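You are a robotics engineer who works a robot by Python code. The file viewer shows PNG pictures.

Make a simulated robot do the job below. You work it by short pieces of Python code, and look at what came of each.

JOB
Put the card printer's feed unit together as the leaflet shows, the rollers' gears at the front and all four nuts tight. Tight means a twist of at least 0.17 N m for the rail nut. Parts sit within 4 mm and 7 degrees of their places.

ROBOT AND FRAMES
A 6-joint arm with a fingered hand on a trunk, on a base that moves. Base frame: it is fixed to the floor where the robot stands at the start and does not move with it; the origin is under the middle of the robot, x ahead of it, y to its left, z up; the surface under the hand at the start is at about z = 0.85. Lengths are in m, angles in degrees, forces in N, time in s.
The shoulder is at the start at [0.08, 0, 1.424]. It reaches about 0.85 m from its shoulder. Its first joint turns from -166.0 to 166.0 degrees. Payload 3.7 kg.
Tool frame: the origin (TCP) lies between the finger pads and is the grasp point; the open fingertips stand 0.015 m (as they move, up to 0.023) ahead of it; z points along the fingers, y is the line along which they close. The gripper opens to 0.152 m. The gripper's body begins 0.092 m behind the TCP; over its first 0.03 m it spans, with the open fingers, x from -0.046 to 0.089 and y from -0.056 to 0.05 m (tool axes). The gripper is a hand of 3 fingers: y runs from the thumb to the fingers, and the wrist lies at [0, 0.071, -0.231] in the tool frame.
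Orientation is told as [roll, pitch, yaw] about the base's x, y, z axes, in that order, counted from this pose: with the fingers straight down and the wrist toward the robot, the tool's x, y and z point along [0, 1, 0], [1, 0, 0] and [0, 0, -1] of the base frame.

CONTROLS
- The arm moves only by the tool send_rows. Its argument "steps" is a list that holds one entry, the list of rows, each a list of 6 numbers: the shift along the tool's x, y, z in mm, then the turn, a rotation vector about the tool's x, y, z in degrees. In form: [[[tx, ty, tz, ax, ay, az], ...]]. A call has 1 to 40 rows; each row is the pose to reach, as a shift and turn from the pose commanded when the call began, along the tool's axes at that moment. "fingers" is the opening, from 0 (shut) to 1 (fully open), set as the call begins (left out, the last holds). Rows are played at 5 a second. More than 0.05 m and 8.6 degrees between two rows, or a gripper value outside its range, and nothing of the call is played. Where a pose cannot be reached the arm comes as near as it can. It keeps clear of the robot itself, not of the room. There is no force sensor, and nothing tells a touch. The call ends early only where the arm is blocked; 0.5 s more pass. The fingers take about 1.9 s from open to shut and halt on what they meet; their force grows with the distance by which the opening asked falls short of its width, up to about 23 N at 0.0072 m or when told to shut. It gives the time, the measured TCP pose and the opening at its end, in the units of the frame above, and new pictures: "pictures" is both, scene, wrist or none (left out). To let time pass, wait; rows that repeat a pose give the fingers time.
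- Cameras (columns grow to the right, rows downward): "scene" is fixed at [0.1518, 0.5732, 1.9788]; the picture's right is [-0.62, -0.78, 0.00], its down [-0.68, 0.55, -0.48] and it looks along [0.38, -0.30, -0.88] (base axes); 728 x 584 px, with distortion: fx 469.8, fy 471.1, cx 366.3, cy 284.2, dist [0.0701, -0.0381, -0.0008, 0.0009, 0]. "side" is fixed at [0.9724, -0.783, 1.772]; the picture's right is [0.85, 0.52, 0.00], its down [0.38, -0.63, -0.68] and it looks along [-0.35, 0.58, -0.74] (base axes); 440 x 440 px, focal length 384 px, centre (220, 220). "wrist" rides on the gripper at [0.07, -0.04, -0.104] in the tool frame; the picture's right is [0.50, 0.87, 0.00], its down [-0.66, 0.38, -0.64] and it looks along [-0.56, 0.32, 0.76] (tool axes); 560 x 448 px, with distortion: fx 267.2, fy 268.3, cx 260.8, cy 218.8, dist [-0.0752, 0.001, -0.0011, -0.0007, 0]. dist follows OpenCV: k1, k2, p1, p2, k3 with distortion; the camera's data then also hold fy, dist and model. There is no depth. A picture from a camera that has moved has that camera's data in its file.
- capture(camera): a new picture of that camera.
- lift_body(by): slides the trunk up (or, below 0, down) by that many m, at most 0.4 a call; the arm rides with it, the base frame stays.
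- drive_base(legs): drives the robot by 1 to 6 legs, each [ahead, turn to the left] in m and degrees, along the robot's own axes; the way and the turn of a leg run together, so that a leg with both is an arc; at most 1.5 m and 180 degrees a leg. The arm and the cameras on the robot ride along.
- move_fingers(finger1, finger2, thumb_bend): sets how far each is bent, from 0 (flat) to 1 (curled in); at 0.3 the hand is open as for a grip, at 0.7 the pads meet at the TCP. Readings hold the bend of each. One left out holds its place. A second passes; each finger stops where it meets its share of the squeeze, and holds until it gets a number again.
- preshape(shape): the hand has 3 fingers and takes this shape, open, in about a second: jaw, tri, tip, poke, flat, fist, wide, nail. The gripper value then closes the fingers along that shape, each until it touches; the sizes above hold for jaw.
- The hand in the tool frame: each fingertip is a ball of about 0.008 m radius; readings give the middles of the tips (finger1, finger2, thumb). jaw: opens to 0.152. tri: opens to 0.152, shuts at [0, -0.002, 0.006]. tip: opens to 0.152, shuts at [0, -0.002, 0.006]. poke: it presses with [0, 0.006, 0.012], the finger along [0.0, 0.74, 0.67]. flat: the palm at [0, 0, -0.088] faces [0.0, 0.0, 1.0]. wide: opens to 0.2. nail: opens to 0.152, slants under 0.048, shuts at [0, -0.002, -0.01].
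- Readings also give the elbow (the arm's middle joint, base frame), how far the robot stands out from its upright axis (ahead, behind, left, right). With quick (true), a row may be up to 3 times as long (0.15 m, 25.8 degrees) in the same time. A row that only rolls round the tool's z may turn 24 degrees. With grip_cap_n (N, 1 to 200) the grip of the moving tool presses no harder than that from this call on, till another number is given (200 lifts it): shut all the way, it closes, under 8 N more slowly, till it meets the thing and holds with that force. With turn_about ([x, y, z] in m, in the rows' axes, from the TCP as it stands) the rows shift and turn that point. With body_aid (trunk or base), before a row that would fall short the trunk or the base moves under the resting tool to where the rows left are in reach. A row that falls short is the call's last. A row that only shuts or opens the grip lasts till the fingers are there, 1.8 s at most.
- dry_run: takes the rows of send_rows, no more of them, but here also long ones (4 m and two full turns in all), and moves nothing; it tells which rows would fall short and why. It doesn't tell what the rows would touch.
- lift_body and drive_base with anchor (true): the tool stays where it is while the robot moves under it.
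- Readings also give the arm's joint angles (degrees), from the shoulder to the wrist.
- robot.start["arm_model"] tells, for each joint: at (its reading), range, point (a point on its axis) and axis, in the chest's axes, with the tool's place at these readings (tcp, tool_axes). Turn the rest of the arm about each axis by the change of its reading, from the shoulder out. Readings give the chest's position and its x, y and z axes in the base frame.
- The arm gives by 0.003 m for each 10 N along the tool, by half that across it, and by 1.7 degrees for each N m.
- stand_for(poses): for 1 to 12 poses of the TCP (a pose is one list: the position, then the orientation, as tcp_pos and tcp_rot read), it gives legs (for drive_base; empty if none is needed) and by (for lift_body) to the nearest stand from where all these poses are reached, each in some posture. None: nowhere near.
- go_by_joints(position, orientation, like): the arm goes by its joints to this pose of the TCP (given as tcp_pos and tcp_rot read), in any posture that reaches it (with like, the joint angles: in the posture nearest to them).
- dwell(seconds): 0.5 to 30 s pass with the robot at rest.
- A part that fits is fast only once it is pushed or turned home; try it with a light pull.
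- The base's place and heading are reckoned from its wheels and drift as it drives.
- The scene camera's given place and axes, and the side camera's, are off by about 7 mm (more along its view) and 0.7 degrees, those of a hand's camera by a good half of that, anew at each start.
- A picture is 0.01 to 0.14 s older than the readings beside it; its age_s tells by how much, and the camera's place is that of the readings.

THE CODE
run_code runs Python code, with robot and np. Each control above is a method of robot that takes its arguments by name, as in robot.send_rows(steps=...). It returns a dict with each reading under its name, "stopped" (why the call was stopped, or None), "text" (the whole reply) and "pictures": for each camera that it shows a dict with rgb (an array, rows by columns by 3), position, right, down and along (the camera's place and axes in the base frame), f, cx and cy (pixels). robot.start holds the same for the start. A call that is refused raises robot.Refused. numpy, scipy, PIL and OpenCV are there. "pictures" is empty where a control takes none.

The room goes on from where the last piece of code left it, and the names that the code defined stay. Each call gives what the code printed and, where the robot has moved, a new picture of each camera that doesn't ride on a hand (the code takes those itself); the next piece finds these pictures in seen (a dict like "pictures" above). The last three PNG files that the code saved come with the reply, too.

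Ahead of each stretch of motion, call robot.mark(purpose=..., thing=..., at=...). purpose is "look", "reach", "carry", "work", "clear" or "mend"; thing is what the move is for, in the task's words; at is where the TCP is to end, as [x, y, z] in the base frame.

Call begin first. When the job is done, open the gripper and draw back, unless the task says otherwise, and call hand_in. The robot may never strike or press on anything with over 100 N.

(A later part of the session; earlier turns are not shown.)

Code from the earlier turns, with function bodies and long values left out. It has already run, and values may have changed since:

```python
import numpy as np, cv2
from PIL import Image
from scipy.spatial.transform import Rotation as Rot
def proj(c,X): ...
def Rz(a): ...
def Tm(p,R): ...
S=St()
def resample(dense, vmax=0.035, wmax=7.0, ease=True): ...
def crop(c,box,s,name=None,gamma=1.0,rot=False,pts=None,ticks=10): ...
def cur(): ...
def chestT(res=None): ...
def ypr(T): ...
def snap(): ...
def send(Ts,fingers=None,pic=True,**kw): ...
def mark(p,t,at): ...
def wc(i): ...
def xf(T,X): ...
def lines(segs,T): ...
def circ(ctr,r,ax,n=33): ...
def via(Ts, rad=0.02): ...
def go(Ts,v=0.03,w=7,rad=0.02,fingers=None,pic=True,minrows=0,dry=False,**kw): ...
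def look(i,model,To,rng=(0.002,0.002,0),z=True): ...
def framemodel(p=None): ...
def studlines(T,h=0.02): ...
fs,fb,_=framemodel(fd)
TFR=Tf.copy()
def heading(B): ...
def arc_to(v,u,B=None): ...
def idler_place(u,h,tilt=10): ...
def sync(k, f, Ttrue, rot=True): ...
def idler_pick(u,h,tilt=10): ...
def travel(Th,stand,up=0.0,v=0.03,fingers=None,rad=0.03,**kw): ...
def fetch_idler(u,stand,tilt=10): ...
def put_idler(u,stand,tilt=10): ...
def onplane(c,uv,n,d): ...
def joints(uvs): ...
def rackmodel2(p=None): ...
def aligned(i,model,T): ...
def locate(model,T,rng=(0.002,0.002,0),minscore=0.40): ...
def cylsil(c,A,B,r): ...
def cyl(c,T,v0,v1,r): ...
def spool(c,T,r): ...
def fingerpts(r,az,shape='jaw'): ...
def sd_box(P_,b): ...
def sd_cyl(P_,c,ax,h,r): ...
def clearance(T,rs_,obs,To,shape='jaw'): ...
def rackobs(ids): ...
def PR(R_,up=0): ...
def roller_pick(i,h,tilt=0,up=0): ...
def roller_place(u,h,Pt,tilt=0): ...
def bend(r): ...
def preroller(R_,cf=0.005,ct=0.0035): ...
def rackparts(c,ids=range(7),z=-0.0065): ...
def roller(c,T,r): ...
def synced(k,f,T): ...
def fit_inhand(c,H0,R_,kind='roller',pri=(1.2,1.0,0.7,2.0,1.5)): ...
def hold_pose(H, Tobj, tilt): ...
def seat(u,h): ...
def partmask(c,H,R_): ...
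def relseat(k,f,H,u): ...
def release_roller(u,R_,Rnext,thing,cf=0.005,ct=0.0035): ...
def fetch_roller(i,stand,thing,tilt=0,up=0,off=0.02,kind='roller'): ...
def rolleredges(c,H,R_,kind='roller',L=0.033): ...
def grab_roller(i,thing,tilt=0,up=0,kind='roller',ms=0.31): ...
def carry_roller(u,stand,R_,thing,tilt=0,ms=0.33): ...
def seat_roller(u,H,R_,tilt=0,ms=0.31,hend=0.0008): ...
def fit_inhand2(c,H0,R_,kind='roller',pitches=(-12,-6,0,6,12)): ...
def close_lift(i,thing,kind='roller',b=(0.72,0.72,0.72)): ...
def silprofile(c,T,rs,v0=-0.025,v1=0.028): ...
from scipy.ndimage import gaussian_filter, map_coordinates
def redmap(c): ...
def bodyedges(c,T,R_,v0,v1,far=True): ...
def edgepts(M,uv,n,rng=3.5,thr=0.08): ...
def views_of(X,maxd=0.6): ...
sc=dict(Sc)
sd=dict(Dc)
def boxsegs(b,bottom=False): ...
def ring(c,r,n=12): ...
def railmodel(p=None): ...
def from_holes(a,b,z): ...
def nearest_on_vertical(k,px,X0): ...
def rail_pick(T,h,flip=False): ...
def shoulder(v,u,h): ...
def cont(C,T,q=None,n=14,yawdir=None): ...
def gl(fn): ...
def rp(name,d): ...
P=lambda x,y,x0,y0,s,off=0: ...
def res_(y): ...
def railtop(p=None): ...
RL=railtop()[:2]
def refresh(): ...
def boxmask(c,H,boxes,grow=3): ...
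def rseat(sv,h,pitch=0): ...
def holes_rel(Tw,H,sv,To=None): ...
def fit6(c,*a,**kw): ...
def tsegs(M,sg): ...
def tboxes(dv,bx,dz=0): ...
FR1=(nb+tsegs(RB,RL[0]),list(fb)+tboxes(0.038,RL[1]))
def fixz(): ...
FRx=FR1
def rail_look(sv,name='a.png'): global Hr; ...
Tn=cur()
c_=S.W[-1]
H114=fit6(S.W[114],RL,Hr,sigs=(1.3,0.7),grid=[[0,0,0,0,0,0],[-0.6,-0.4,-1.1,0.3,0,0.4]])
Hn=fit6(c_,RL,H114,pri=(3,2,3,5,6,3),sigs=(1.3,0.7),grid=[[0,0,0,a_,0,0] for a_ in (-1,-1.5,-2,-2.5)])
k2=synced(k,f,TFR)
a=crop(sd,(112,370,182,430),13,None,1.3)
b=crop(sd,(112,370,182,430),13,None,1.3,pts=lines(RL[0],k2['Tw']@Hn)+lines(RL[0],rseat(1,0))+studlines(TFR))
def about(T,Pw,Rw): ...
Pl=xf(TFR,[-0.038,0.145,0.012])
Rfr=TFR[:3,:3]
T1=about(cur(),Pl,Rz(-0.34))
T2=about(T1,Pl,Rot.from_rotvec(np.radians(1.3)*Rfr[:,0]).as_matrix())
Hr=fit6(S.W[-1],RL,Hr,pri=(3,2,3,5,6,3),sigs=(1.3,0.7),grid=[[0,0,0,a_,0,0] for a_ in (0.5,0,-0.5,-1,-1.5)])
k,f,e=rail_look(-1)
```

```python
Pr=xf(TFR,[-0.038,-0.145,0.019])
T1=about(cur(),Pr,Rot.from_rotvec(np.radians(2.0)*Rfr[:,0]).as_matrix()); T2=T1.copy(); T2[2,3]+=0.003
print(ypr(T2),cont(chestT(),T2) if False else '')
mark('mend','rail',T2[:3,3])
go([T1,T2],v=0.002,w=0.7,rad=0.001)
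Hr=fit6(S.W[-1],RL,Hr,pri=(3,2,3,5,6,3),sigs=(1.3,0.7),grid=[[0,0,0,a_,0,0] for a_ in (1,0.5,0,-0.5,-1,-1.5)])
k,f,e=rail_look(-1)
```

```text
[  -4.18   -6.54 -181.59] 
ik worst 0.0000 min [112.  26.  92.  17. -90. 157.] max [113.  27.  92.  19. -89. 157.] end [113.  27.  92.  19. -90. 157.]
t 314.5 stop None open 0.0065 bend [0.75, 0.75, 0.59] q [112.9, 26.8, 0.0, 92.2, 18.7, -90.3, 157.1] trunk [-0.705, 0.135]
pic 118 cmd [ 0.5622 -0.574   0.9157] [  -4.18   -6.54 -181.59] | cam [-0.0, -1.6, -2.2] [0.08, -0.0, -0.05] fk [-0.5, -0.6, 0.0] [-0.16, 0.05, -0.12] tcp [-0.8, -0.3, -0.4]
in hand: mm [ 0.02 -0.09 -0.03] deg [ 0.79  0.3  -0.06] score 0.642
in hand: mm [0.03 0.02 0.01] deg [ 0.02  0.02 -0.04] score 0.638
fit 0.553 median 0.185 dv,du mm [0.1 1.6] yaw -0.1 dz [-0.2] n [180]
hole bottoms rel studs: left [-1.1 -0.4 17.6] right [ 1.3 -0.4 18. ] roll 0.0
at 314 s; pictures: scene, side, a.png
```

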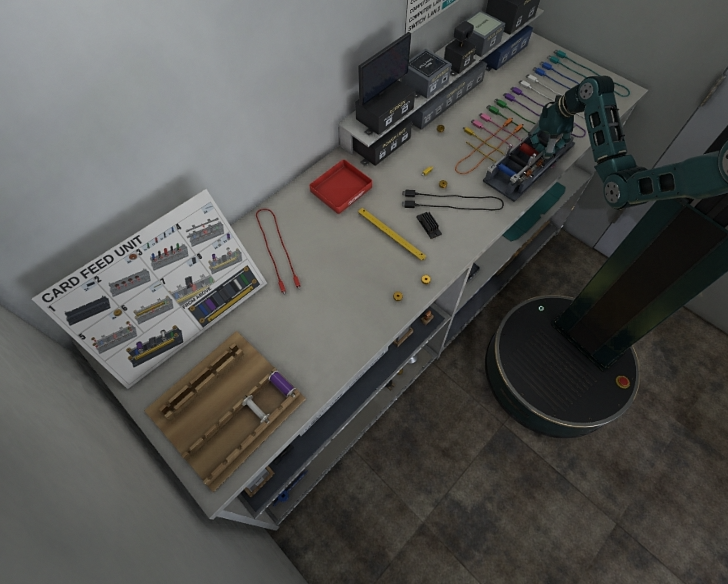

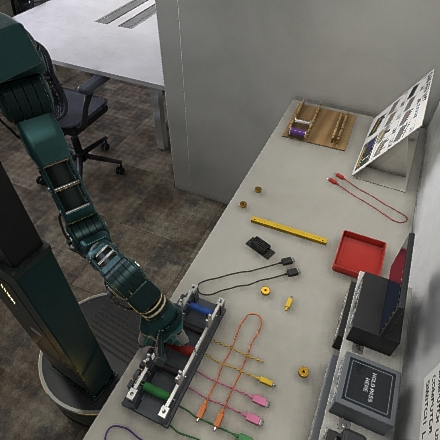

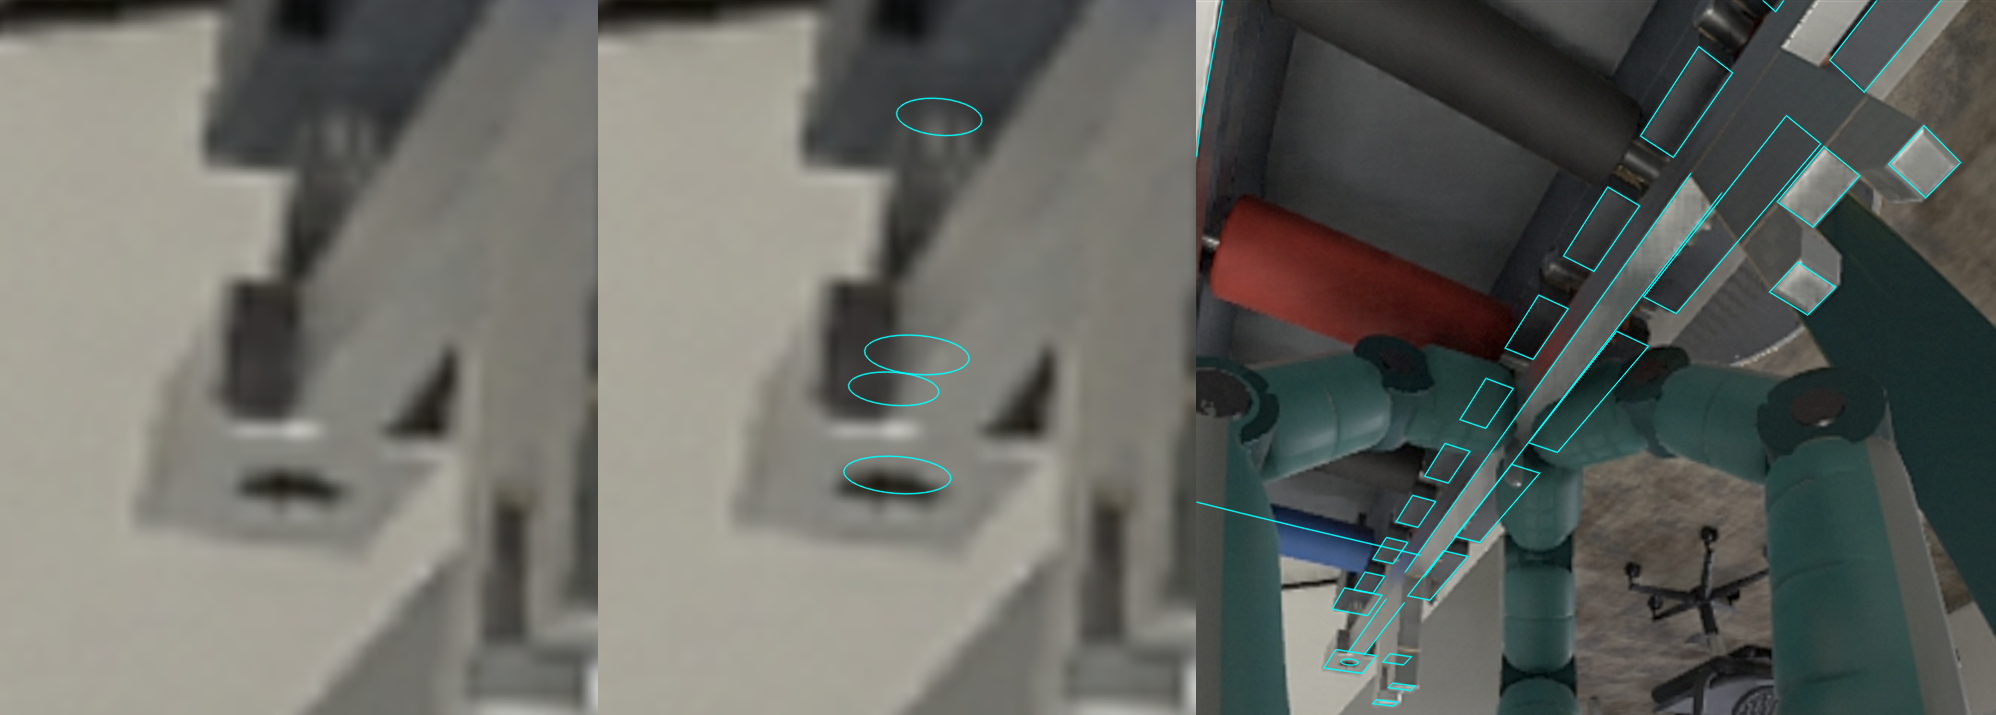

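```python
Pc=xf(TFR,[-0.038,0,0.018])
T1=cur(); T1[2,3]-=0.002
T2=about(T1,Pc,Rz(-0.6)); T2[:3,3]+=Rfr@np.array([-0.0013,0,0])
T3=T2.copy(); T3[2,3]-=0.002
mark('mend','rail',T3[:3,3])
send([T1]+resample([T1,T2],0.0005,0.25,ease=False)+[T3])
Hr=fit6(S.W[-1],RL,Hr,pri=(3,2,3,5,6,3),sigs=(1.3,0.7),grid=[[0,0,0,a_,0,0] for a_ in (1,0.5,0,-0.5,-1,-1.5)])
k,f,e=rail_look(-1)
```

```text
t 316.0 stop None open 0.0066 bend [0.75, 0.75, 0.59] q [112.8, 26.6, 0.0, 92.0, 18.6, -89.8, 157.3] trunk [-0.705, 0.135]
pic 119 cmd [ 0.5609 -0.5739  0.9117] [  -4.18   -6.54 -182.19] | cam [0.0, -2.4, 1.3] [-0.1, 0.06, 0.13] fk [0.5, -2.1, 1.7] [-0.2, -0.02, 0.23] tcp [-0.0, -2.8, 2.7]
in hand: mm [-0.03  0.02 -0.05] deg [-0.51 -0.42  0.33] score 0.643
in hand: mm [-0.01  0.01  0.07] deg [ 0.04 -0.    0.03] score 0.642
fit 0.546 median 0.186 dv,du mm [-0.4  1.8] yaw -0.05 dz [-0.4] n [185]
hole bottoms rel studs: left [-1.  -0.4 14.3] right [ 1.2 -0.3 17.1] roll -0.5
at 316 s; pictures: scene, side, a.png
```

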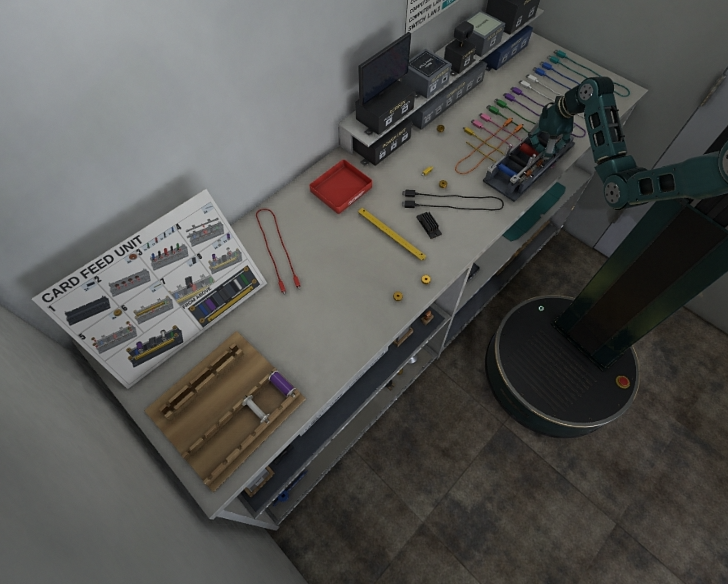

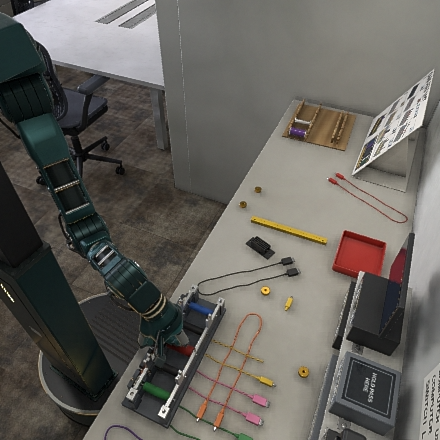

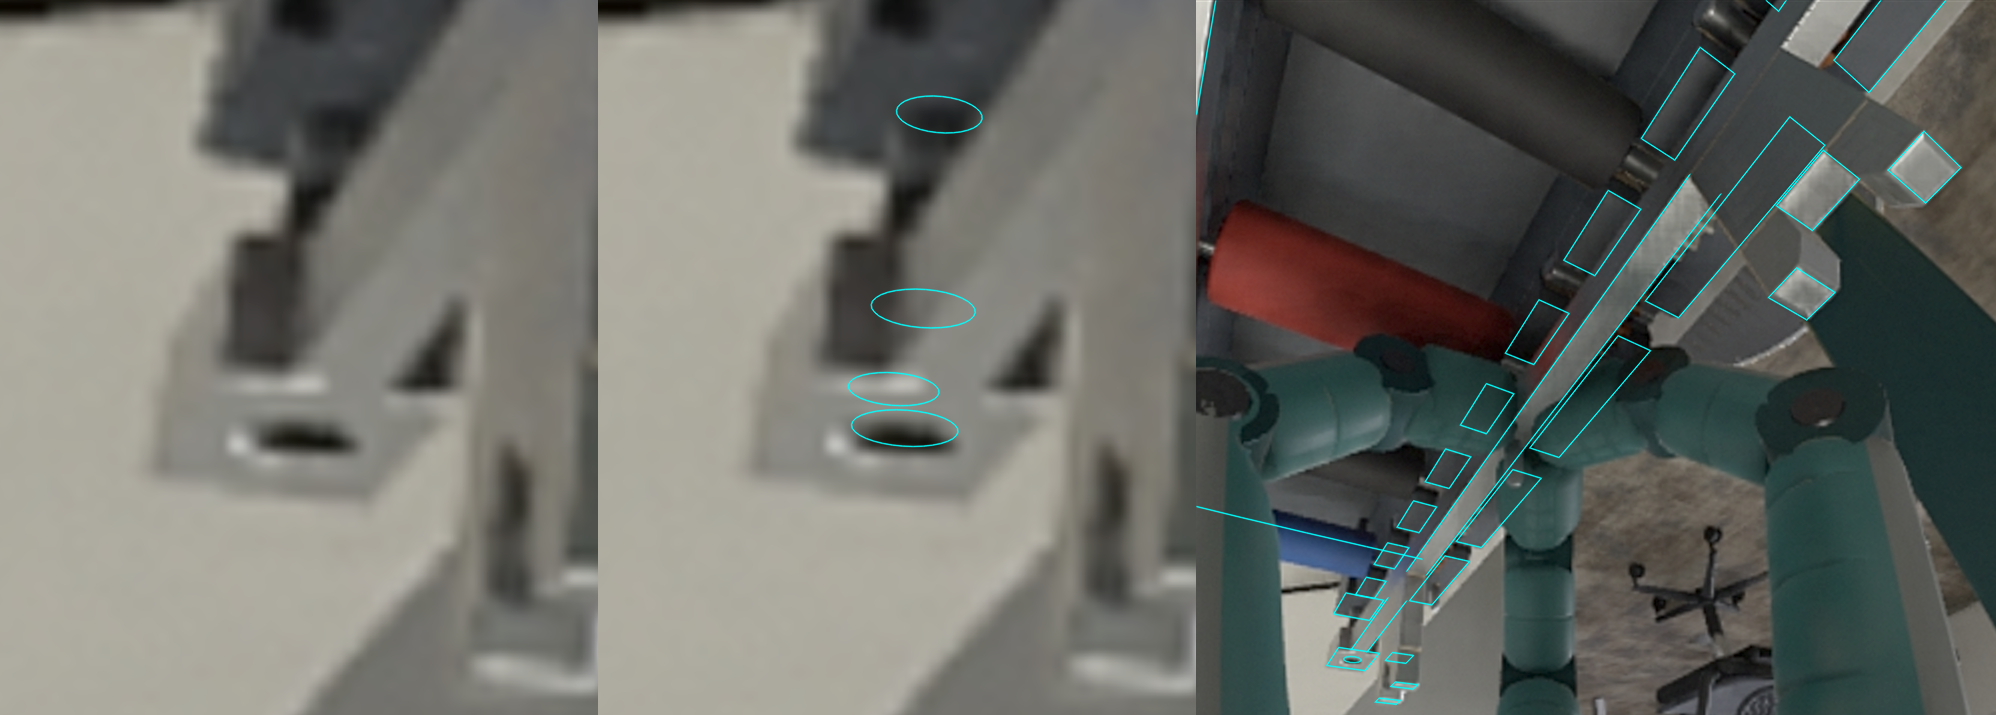

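```python
sd['rgb']=robot.capture(camera='side')['pictures']['side']['rgb']; sc['rgb']=robot.capture(camera='scene')['pictures']['scene']['rgb']
k2=synced(k,f,TFR); Tw=k2['Tw']@Hr
gray=sd['rgb'].astype(float).mean(2)
def render(c,T,box,ss=8):
    # coverage of the rail's top faces near the right end
    x0,y0,x1,y1=box; m=np.zeros(((y1-y0)*ss,(x1-x0)*ss),np.uint8)
    def poly(P_,val):
        uv=(proj(c,xf(T,np.array(P_,float)))-[x0,y0]+0.5)*ss-0.5; cv2.fillPoly(m,[np.round(uv*16).astype(np.int32)],val,cv2.LINE_8,4)
    poly([(-0.008,-0.156,0.0083),(0.008,-0.156,0.0083),(0.008,-0.134,0.0083),(-0.008,-0.134,0.0083)],255)
    poly([(-0.003,-0.134,0.0083),(0.003,-0.134,0.0083),(0.003,-0.09,0.0083),(-0.003,-0.09,0.0083)],255)
    poly(circ((0,-0.145,0.0083),0.0035,2),0)
    return cv2.resize(m.astype(np.float32)/255,(x1-x0,y1-y0),interpolation=cv2.INTER_AREA)
for nm,T in (('back',rseat(1,0)),('front',Tw)):
    uv=proj(sd,xf(T,[0,-0.145,0.0083])); box=tuple(int(round(x)) for x in (uv[0]-8,uv[1]-9,uv[0]+9,uv[1]+9)); x0,y0,x1,y1=box
    I=gray[y0:y1,x0:x1]; Iw=np.clip((I-110)/(np.percentile(I,90)-110),0,1)
    best=[]
    for dv in np.arange(-3,3.01,0.2):
        for du in np.arange(-3,3.01,0.2):
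            m=gaussian_filter(render(sd,Tm(TFR[:3,:3]@[dv*1e-3,du*1e-3,0],np.eye(3))@T,box),0.5); best.append((-np.corrcoef(m.ravel(),Iw.ravel())[0,1],round(dv,1),round(du,1)))
    best.sort(); print(nm,best[:3])
d=np.array(sd['position'])-xf(TFR,[-0.038,-0.145,0.026]); print('ray',TFR[:3,:3].T@d/d[2])
a=crop(sd,(112,370,182,430),13,None,1.0); b=crop(sd,(112,370,182,430),13,None,1.0,pts=lines(RL[0],Tw)+lines(RL[0],rseat(1,0))+lines(fs,TFR))
Image.fromarray(np.hstack([a,b])).save('b.png')
crop(k2,(60,0,500,380),4,'a.png',1.6,pts=lines(FRx[0],TFR));
```

```text
back [(np.float64(-0.949409454859762), np.float64(-0.4), np.float64(0.6)), (np.float64(-0.9483524562305644), np.float64(-0.6), np.float64(0.6)), (np.float64(-0.9482735154043987), np.float64(-0.4), np.float64(0.4))]
front [(np.float64(-0.9365368646535784), np.float64(-1.2), np.float64(0.4)), (np.float64(-0.9354945294186133), np.float64(-1.2), np.float64(0.2)), (np.float64(-0.9354475793953745), np.float64(-1.0), np.float64(0.4))]
ray [ 0.33813823 -0.21988626  1.        ]
at 316 s; pictures: b.png, a.png
```

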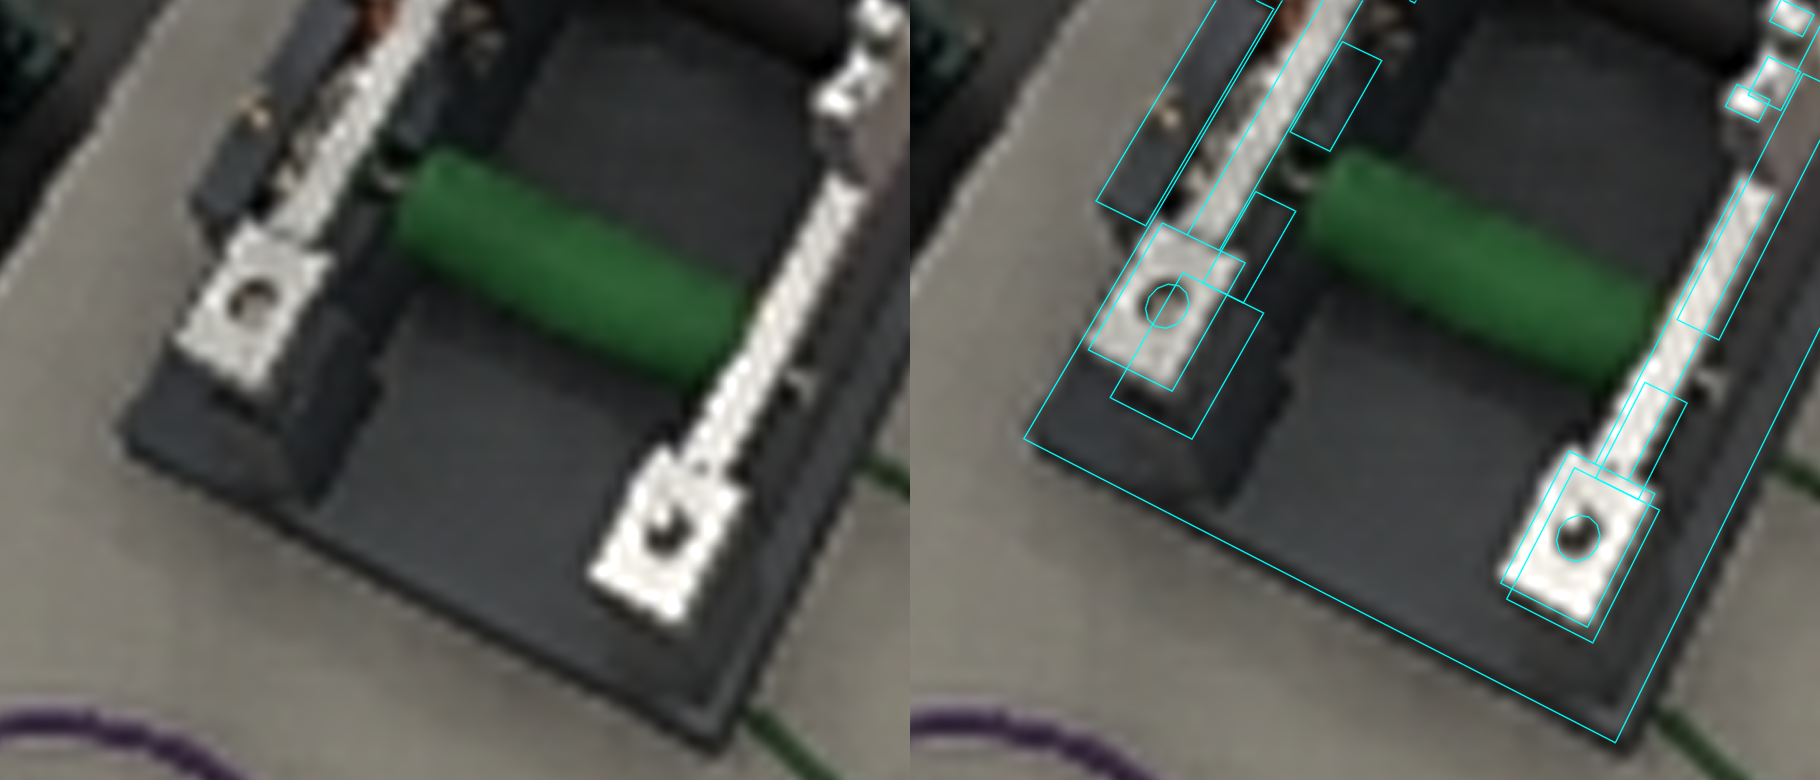

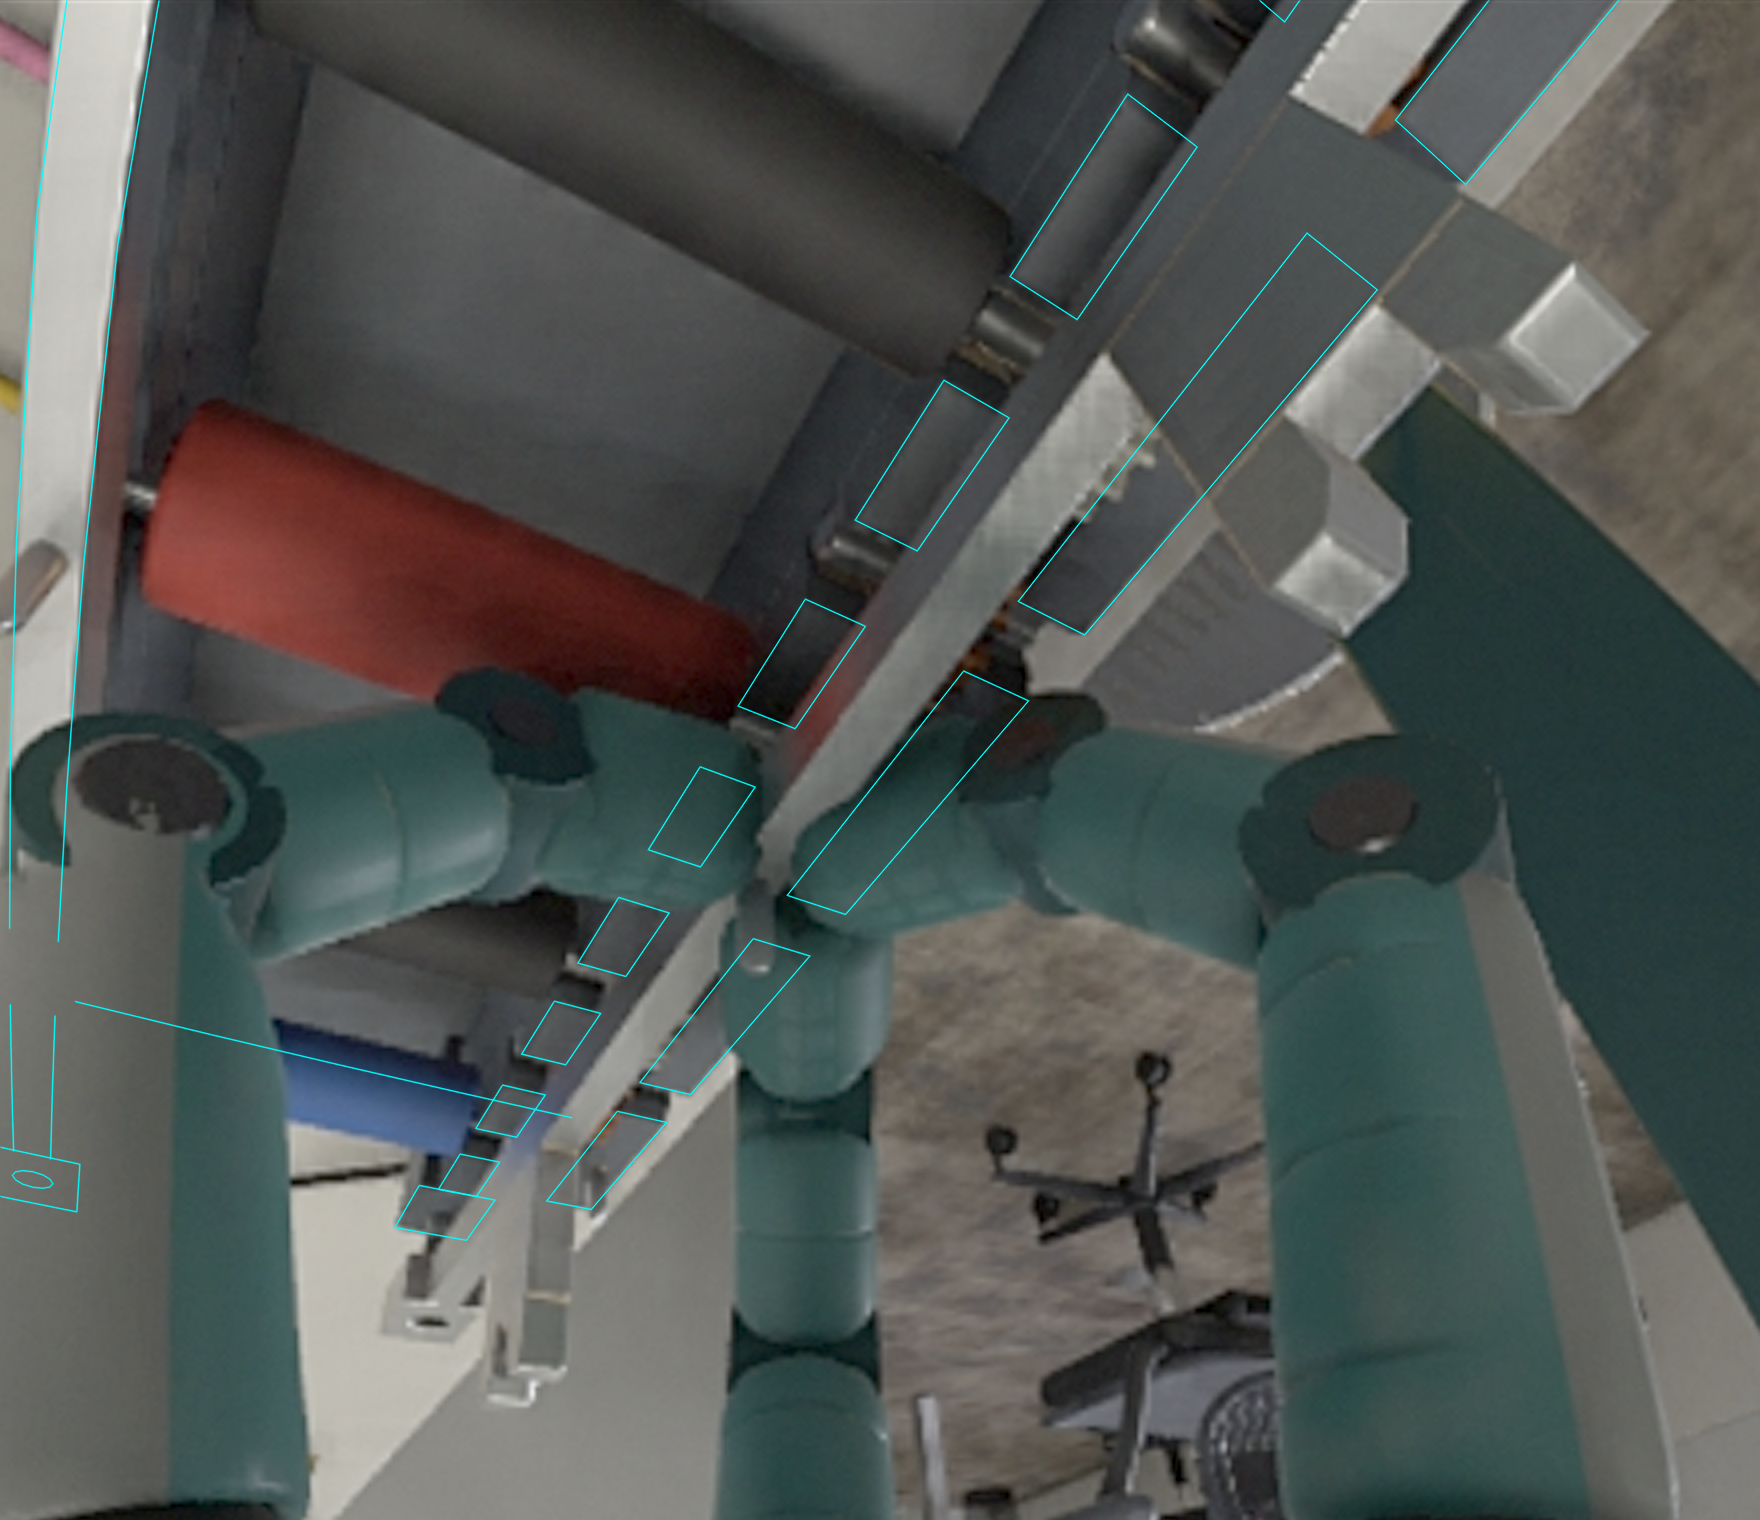

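```python
T1=cur(); T2=T1.copy(); T2[:3,3]+=Rfr@np.array([-0.0014,0.0003,-0.0008])
mark('mend','rail',T2[:3,3])
send(resample([T1,T2],0.0006,0.25,ease=False))
Hr=fit6(S.W[-1],RL,Hr,pri=(3,2,3,5,6,3),sigs=(1.3,0.7),grid=[[0,0,0,a_,0,0] for a_ in (1,0.5,0,-0.5,-1,-1.5)])
k,f,e=rail_look(-1)
def side_end(T):
    sd['rgb']=robot.capture(camera='side')['pictures']['side']['rgb']; gray=sd['rgb'].astype(float).mean(2)
    uv=proj(sd,xf(T,[0,-0.145,0.0083])); box=tuple(int(round(x)) for x in (uv[0]-8,uv[1]-9,uv[0]+9,uv[1]+9)); x0,y0,x1,y1=box
    I=gray[y0:y1,x0:x1]; Iw=np.clip((I-110)/(np.percentile(I,90)-110),0,1); best=[]
    for dv in np.arange(-3,4.01,0.2):
        for du in np.arange(-3,3.01,0.2):
            m=gaussian_filter(render(sd,Tm(TFR[:3,:3]@[dv*1e-3,du*1e-3,0],np.eye(3))@T,box),0.5); best.append((-np.corrcoef(m.ravel(),Iw.ravel())[0,1],round(dv,1),round(du,1)))
    best.sort(); print('side camera',np.round(np.mean(best[:4],0),2))
side_end(synced(k,f,TFR)['Tw']@Hr)
```

```text
t 317.1 stop None open 0.0066 bend [0.75, 0.75, 0.59] q [112.9, 26.4, 0.0, 92.2, 18.6, -89.6, 157.2] trunk [-0.705, 0.135]
pic 120 cmd [ 0.5595 -0.5736  0.9109] [  -4.18   -6.54 -182.19] | cam [0.0, -3.7, 1.6] [-0.21, 0.08, 0.13] fk [-0.4, -3.2, 2.0] [-0.39, 0.08, 0.16] tcp [-0.1, -4.0, 3.0]
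in hand: mm [ 0.   -0.1  -0.04] deg [-0.02  0.34  0.01] score 0.635
in hand: mm [-0.   -0.01  0.01] deg [-0.01  0.06 -0.  ] score 0.638
fit 0.539 median 0.221 dv,du mm [-1.   1.7] yaw -0.08 dz [-0.4] n [187]
hole bottoms rel studs: left [-1.1 -0.4 13.4] right [ 1.2 -0.4 16.8] roll -0.2
side camera [-0.93 -0.95  0.2 ]
at 317 s; pictures: scene, side, a.png
```

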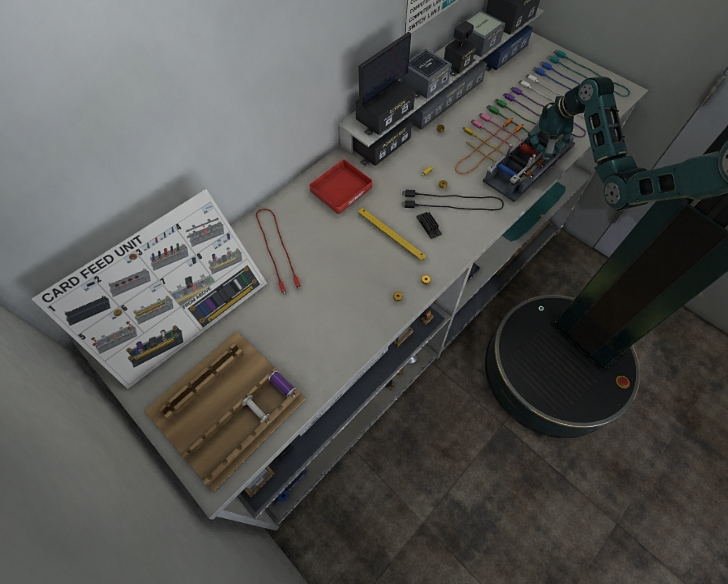

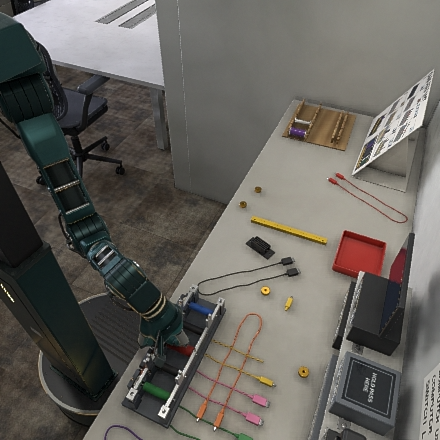

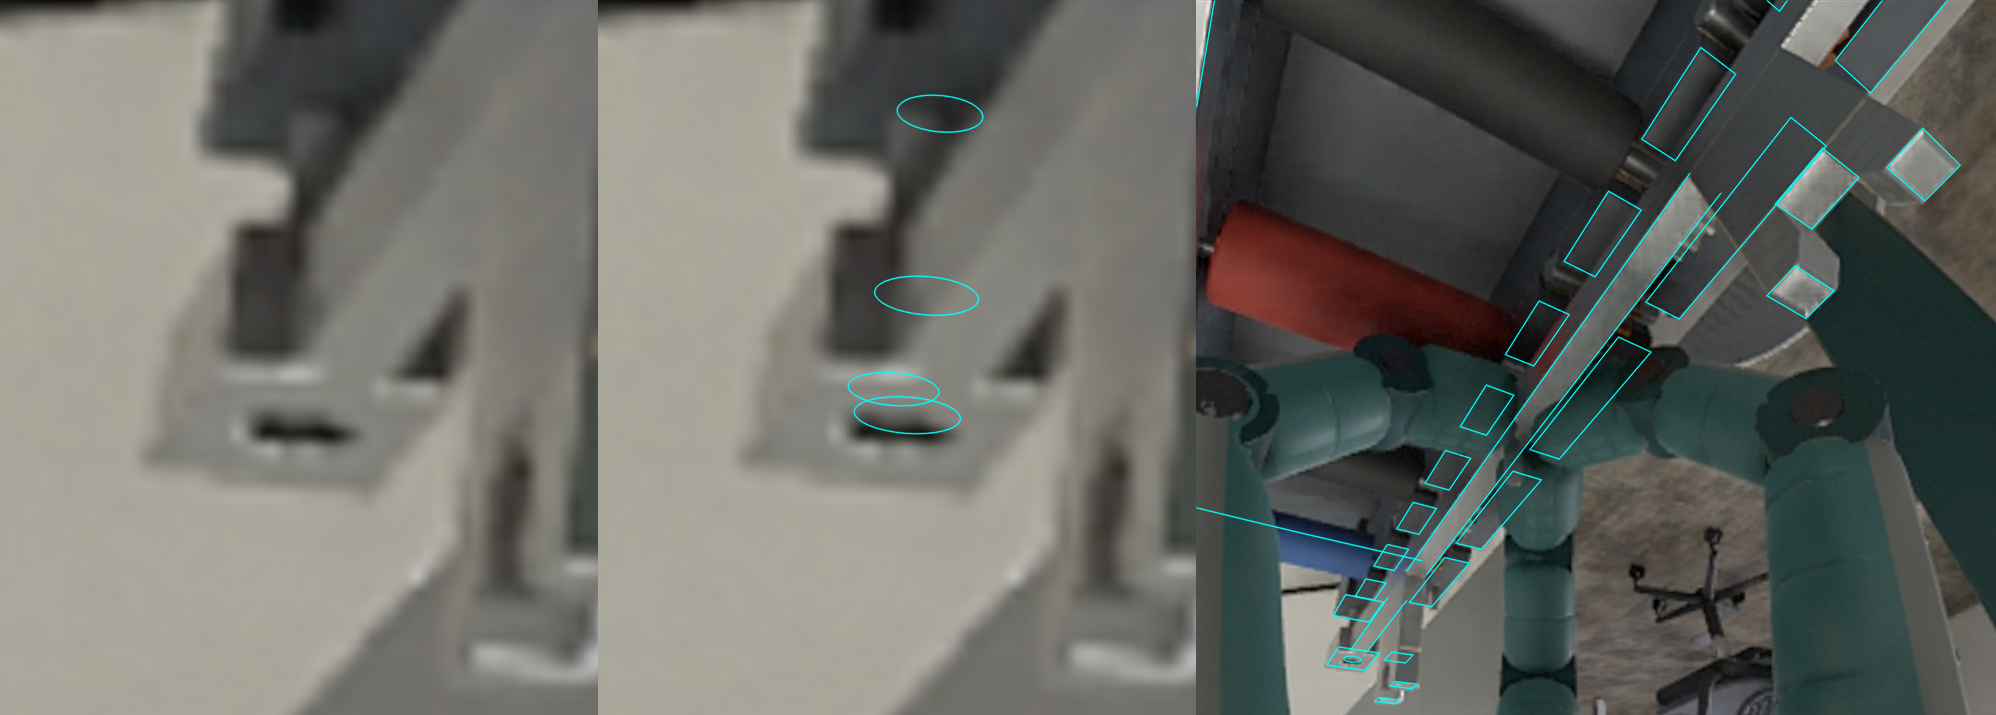

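```python
T0=cur(); Pc=xf(TFR,[-0.038,0,0.015])
T1=about(T0,Pc,Rz(0.3)); T1[:3,3]+=Rfr@np.array([0.0028,-0.0002,0])
T2=about(T1,Pc,Rot.from_rotvec(np.radians(0.7)*Rfr[:,0]).as_matrix()); T2[2,3]-=0.0055
mark('carry','rail',T2[:3,3])
send(resample([T0,T1],0.0015,0.25,ease=False)+resample([T1,T2],0.002,0.4,ease=False))
Hr=fit6(S.W[-1],RL,Hr,pri=(3,2,3,5,6,3),sigs=(1.3,0.7),grid=[[0,0,0,a_,0,0] for a_ in (1,0.5,0,-0.5,-1,-1.5,-2,-2.5)])
k,f,e=rail_look(-1); side_end(synced(k,f,TFR)['Tw']@Hr)
```

```text
t 318.6 stop None open 0.0063 bend [0.75, 0.75, 0.59] q [113.1, 26.7, 0.0, 90.3, 19.3, -88.8, 156.9] trunk [-0.705, 0.135]
pic 121 cmd [ 0.5623 -0.5738  0.9054] [  -4.89   -6.55 -181.81] | cam [-0.4, -0.7, 0.5] [0.03, -0.17, -0.11] fk [0.0, -1.6, 1.5] [-0.03, -0.07, 0.0] tcp [-0.2, -0.9, 1.9]
in hand: mm [-0.02  0.14 -0.01] deg [-0.36 -0.77 -0.05] score 0.63
in hand: mm [ 0.01  0.02 -0.  ] deg [ 0.03 -0.05 -0.03] score 0.63
fit 0.523 median 0.236 dv,du mm [0.2 1.9] yaw -0.02 dz [-0.4] n [219]
hole bottoms rel studs: left [-0.8 -0.5  8.9] right [ 1.2 -0.4  9.2] roll -0.8
side camera [-0.94 -1.1   0.5 ]
at 319 s; pictures: scene, side, a.png
```

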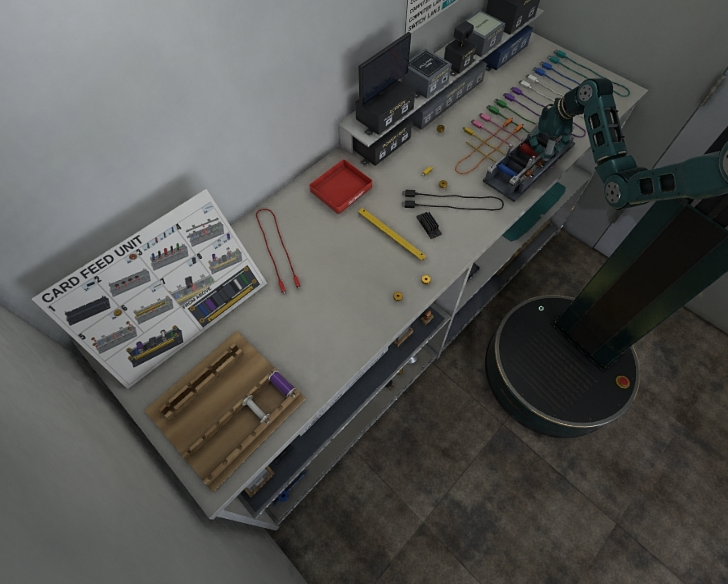

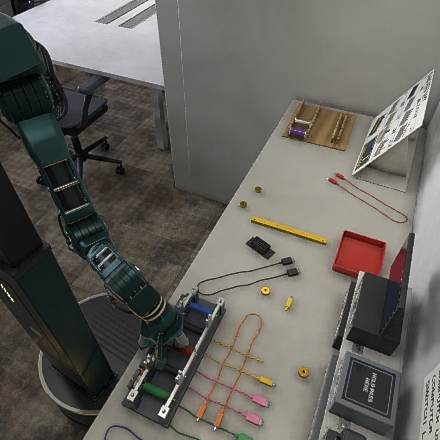

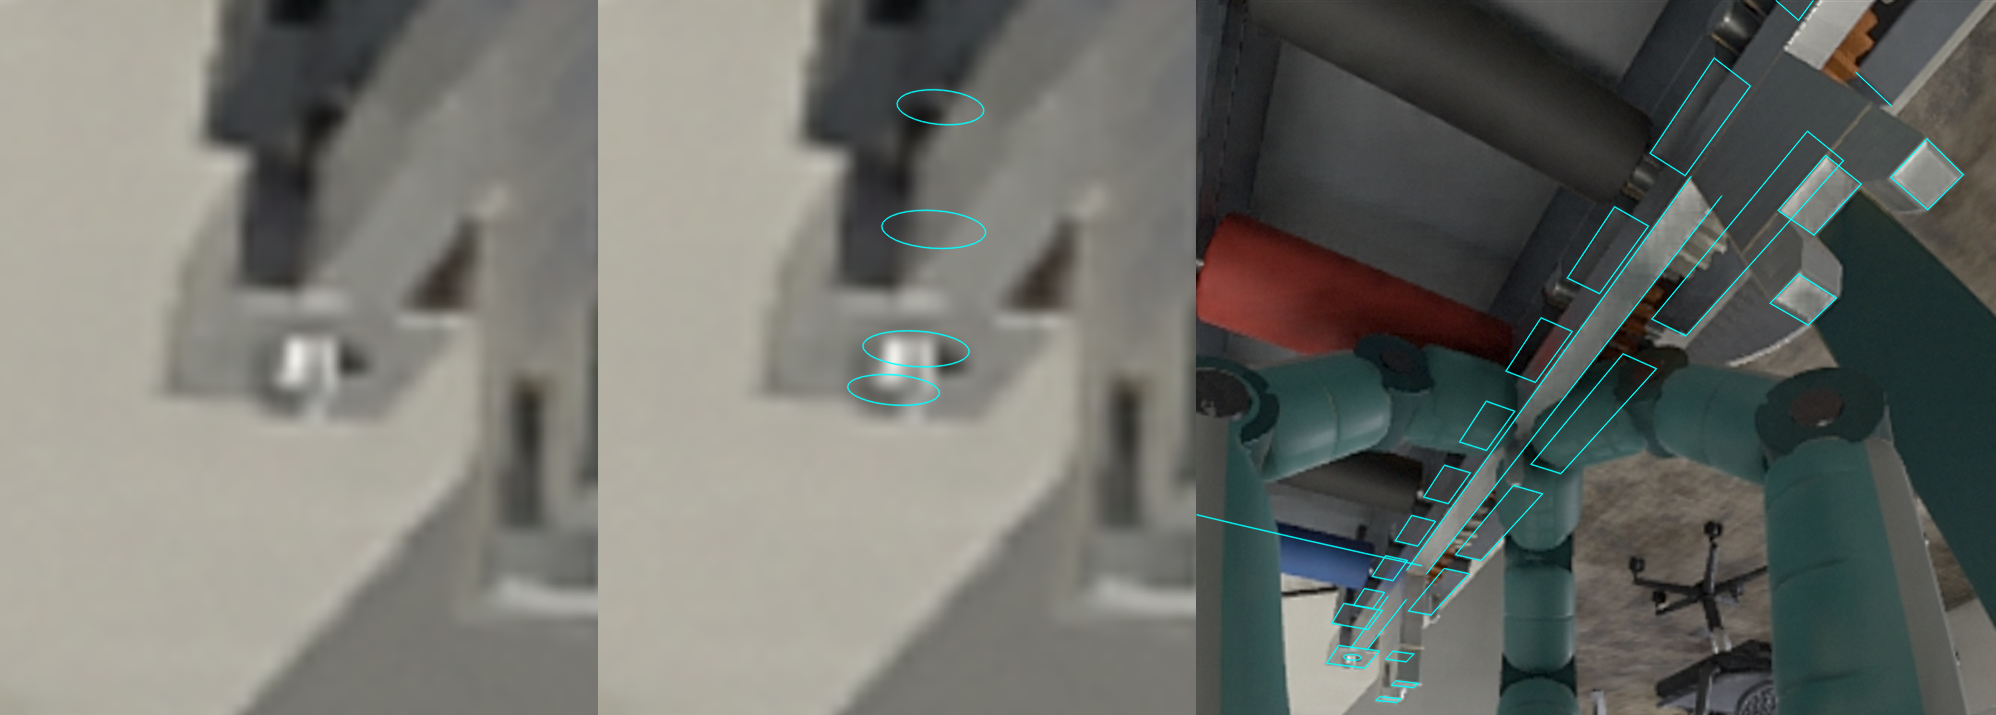

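```python
Tn=cur(); Tu=Tn.copy(); Tu[2,3]+=0.06
mark('clear','rail',Tu[:3,3])
send([Tn,Tn,Tn]+resample(via([Tu]),0.012),fingers=0.17)
k=wc(-1); boxmask(S.W[-1],np.linalg.inv(k['Tw'])@rseat(-1,0),RL[1]); k,f=look(-1,FR1,TFR); k2=synced(k,f,TFR)
H_=fit6(k,RL,np.linalg.inv(k2['Tw'])@rseat(-1,0),pri=(3,3,4,3,6,3),grid=[[0,0,z_,a_,0,0] for z_ in (0,3,6) for a_ in (-1,0,1)]); holes_rel(k2['Tw'],H_,-1)
crop(k2,(20,0,480,380),3,'a.png',1.3,pts=lines(RL[0],rseat(-1,0)));
side_end(rseat(-1,0)); crop(sd,(110,280,250,430),7,'b.png',1.3);
```

```text
t 321.7 stop None open 0.0264 bend [0.69, 0.69, 0.55] q [113.2, 30.8, 0.0, 97.1, 19.6, -99.1, 160.6] trunk [-0.705, 0.135]
pic 122 cmd [ 0.5623 -0.5738  0.9654] [  -4.89   -6.55 -181.81] | cam [0.7, -1.7, 0.2] [0.2, -0.29, -0.18] fk [-0.1, -0.6, 1.0] [-0.02, -0.15, -0.12] tcp [0.1, 0.0, 0.9]
fit 0.587 median 0.327 dv,du mm [0.9 1.5] yaw -0.07 dz [-0.3] n [238]
in hand: mm [ 0.4  -0.14  4.68] deg [-0.07  0.12 -0.02] score 0.803
hole bottoms rel studs: left [ 0.5 -0.1  4.5] right [ 0.3 -0.1  4.9] roll 0.1
side camera [-0.93 -1.3   1.  ]
at 322 s; pictures: scene, side, a.png, b.png
```

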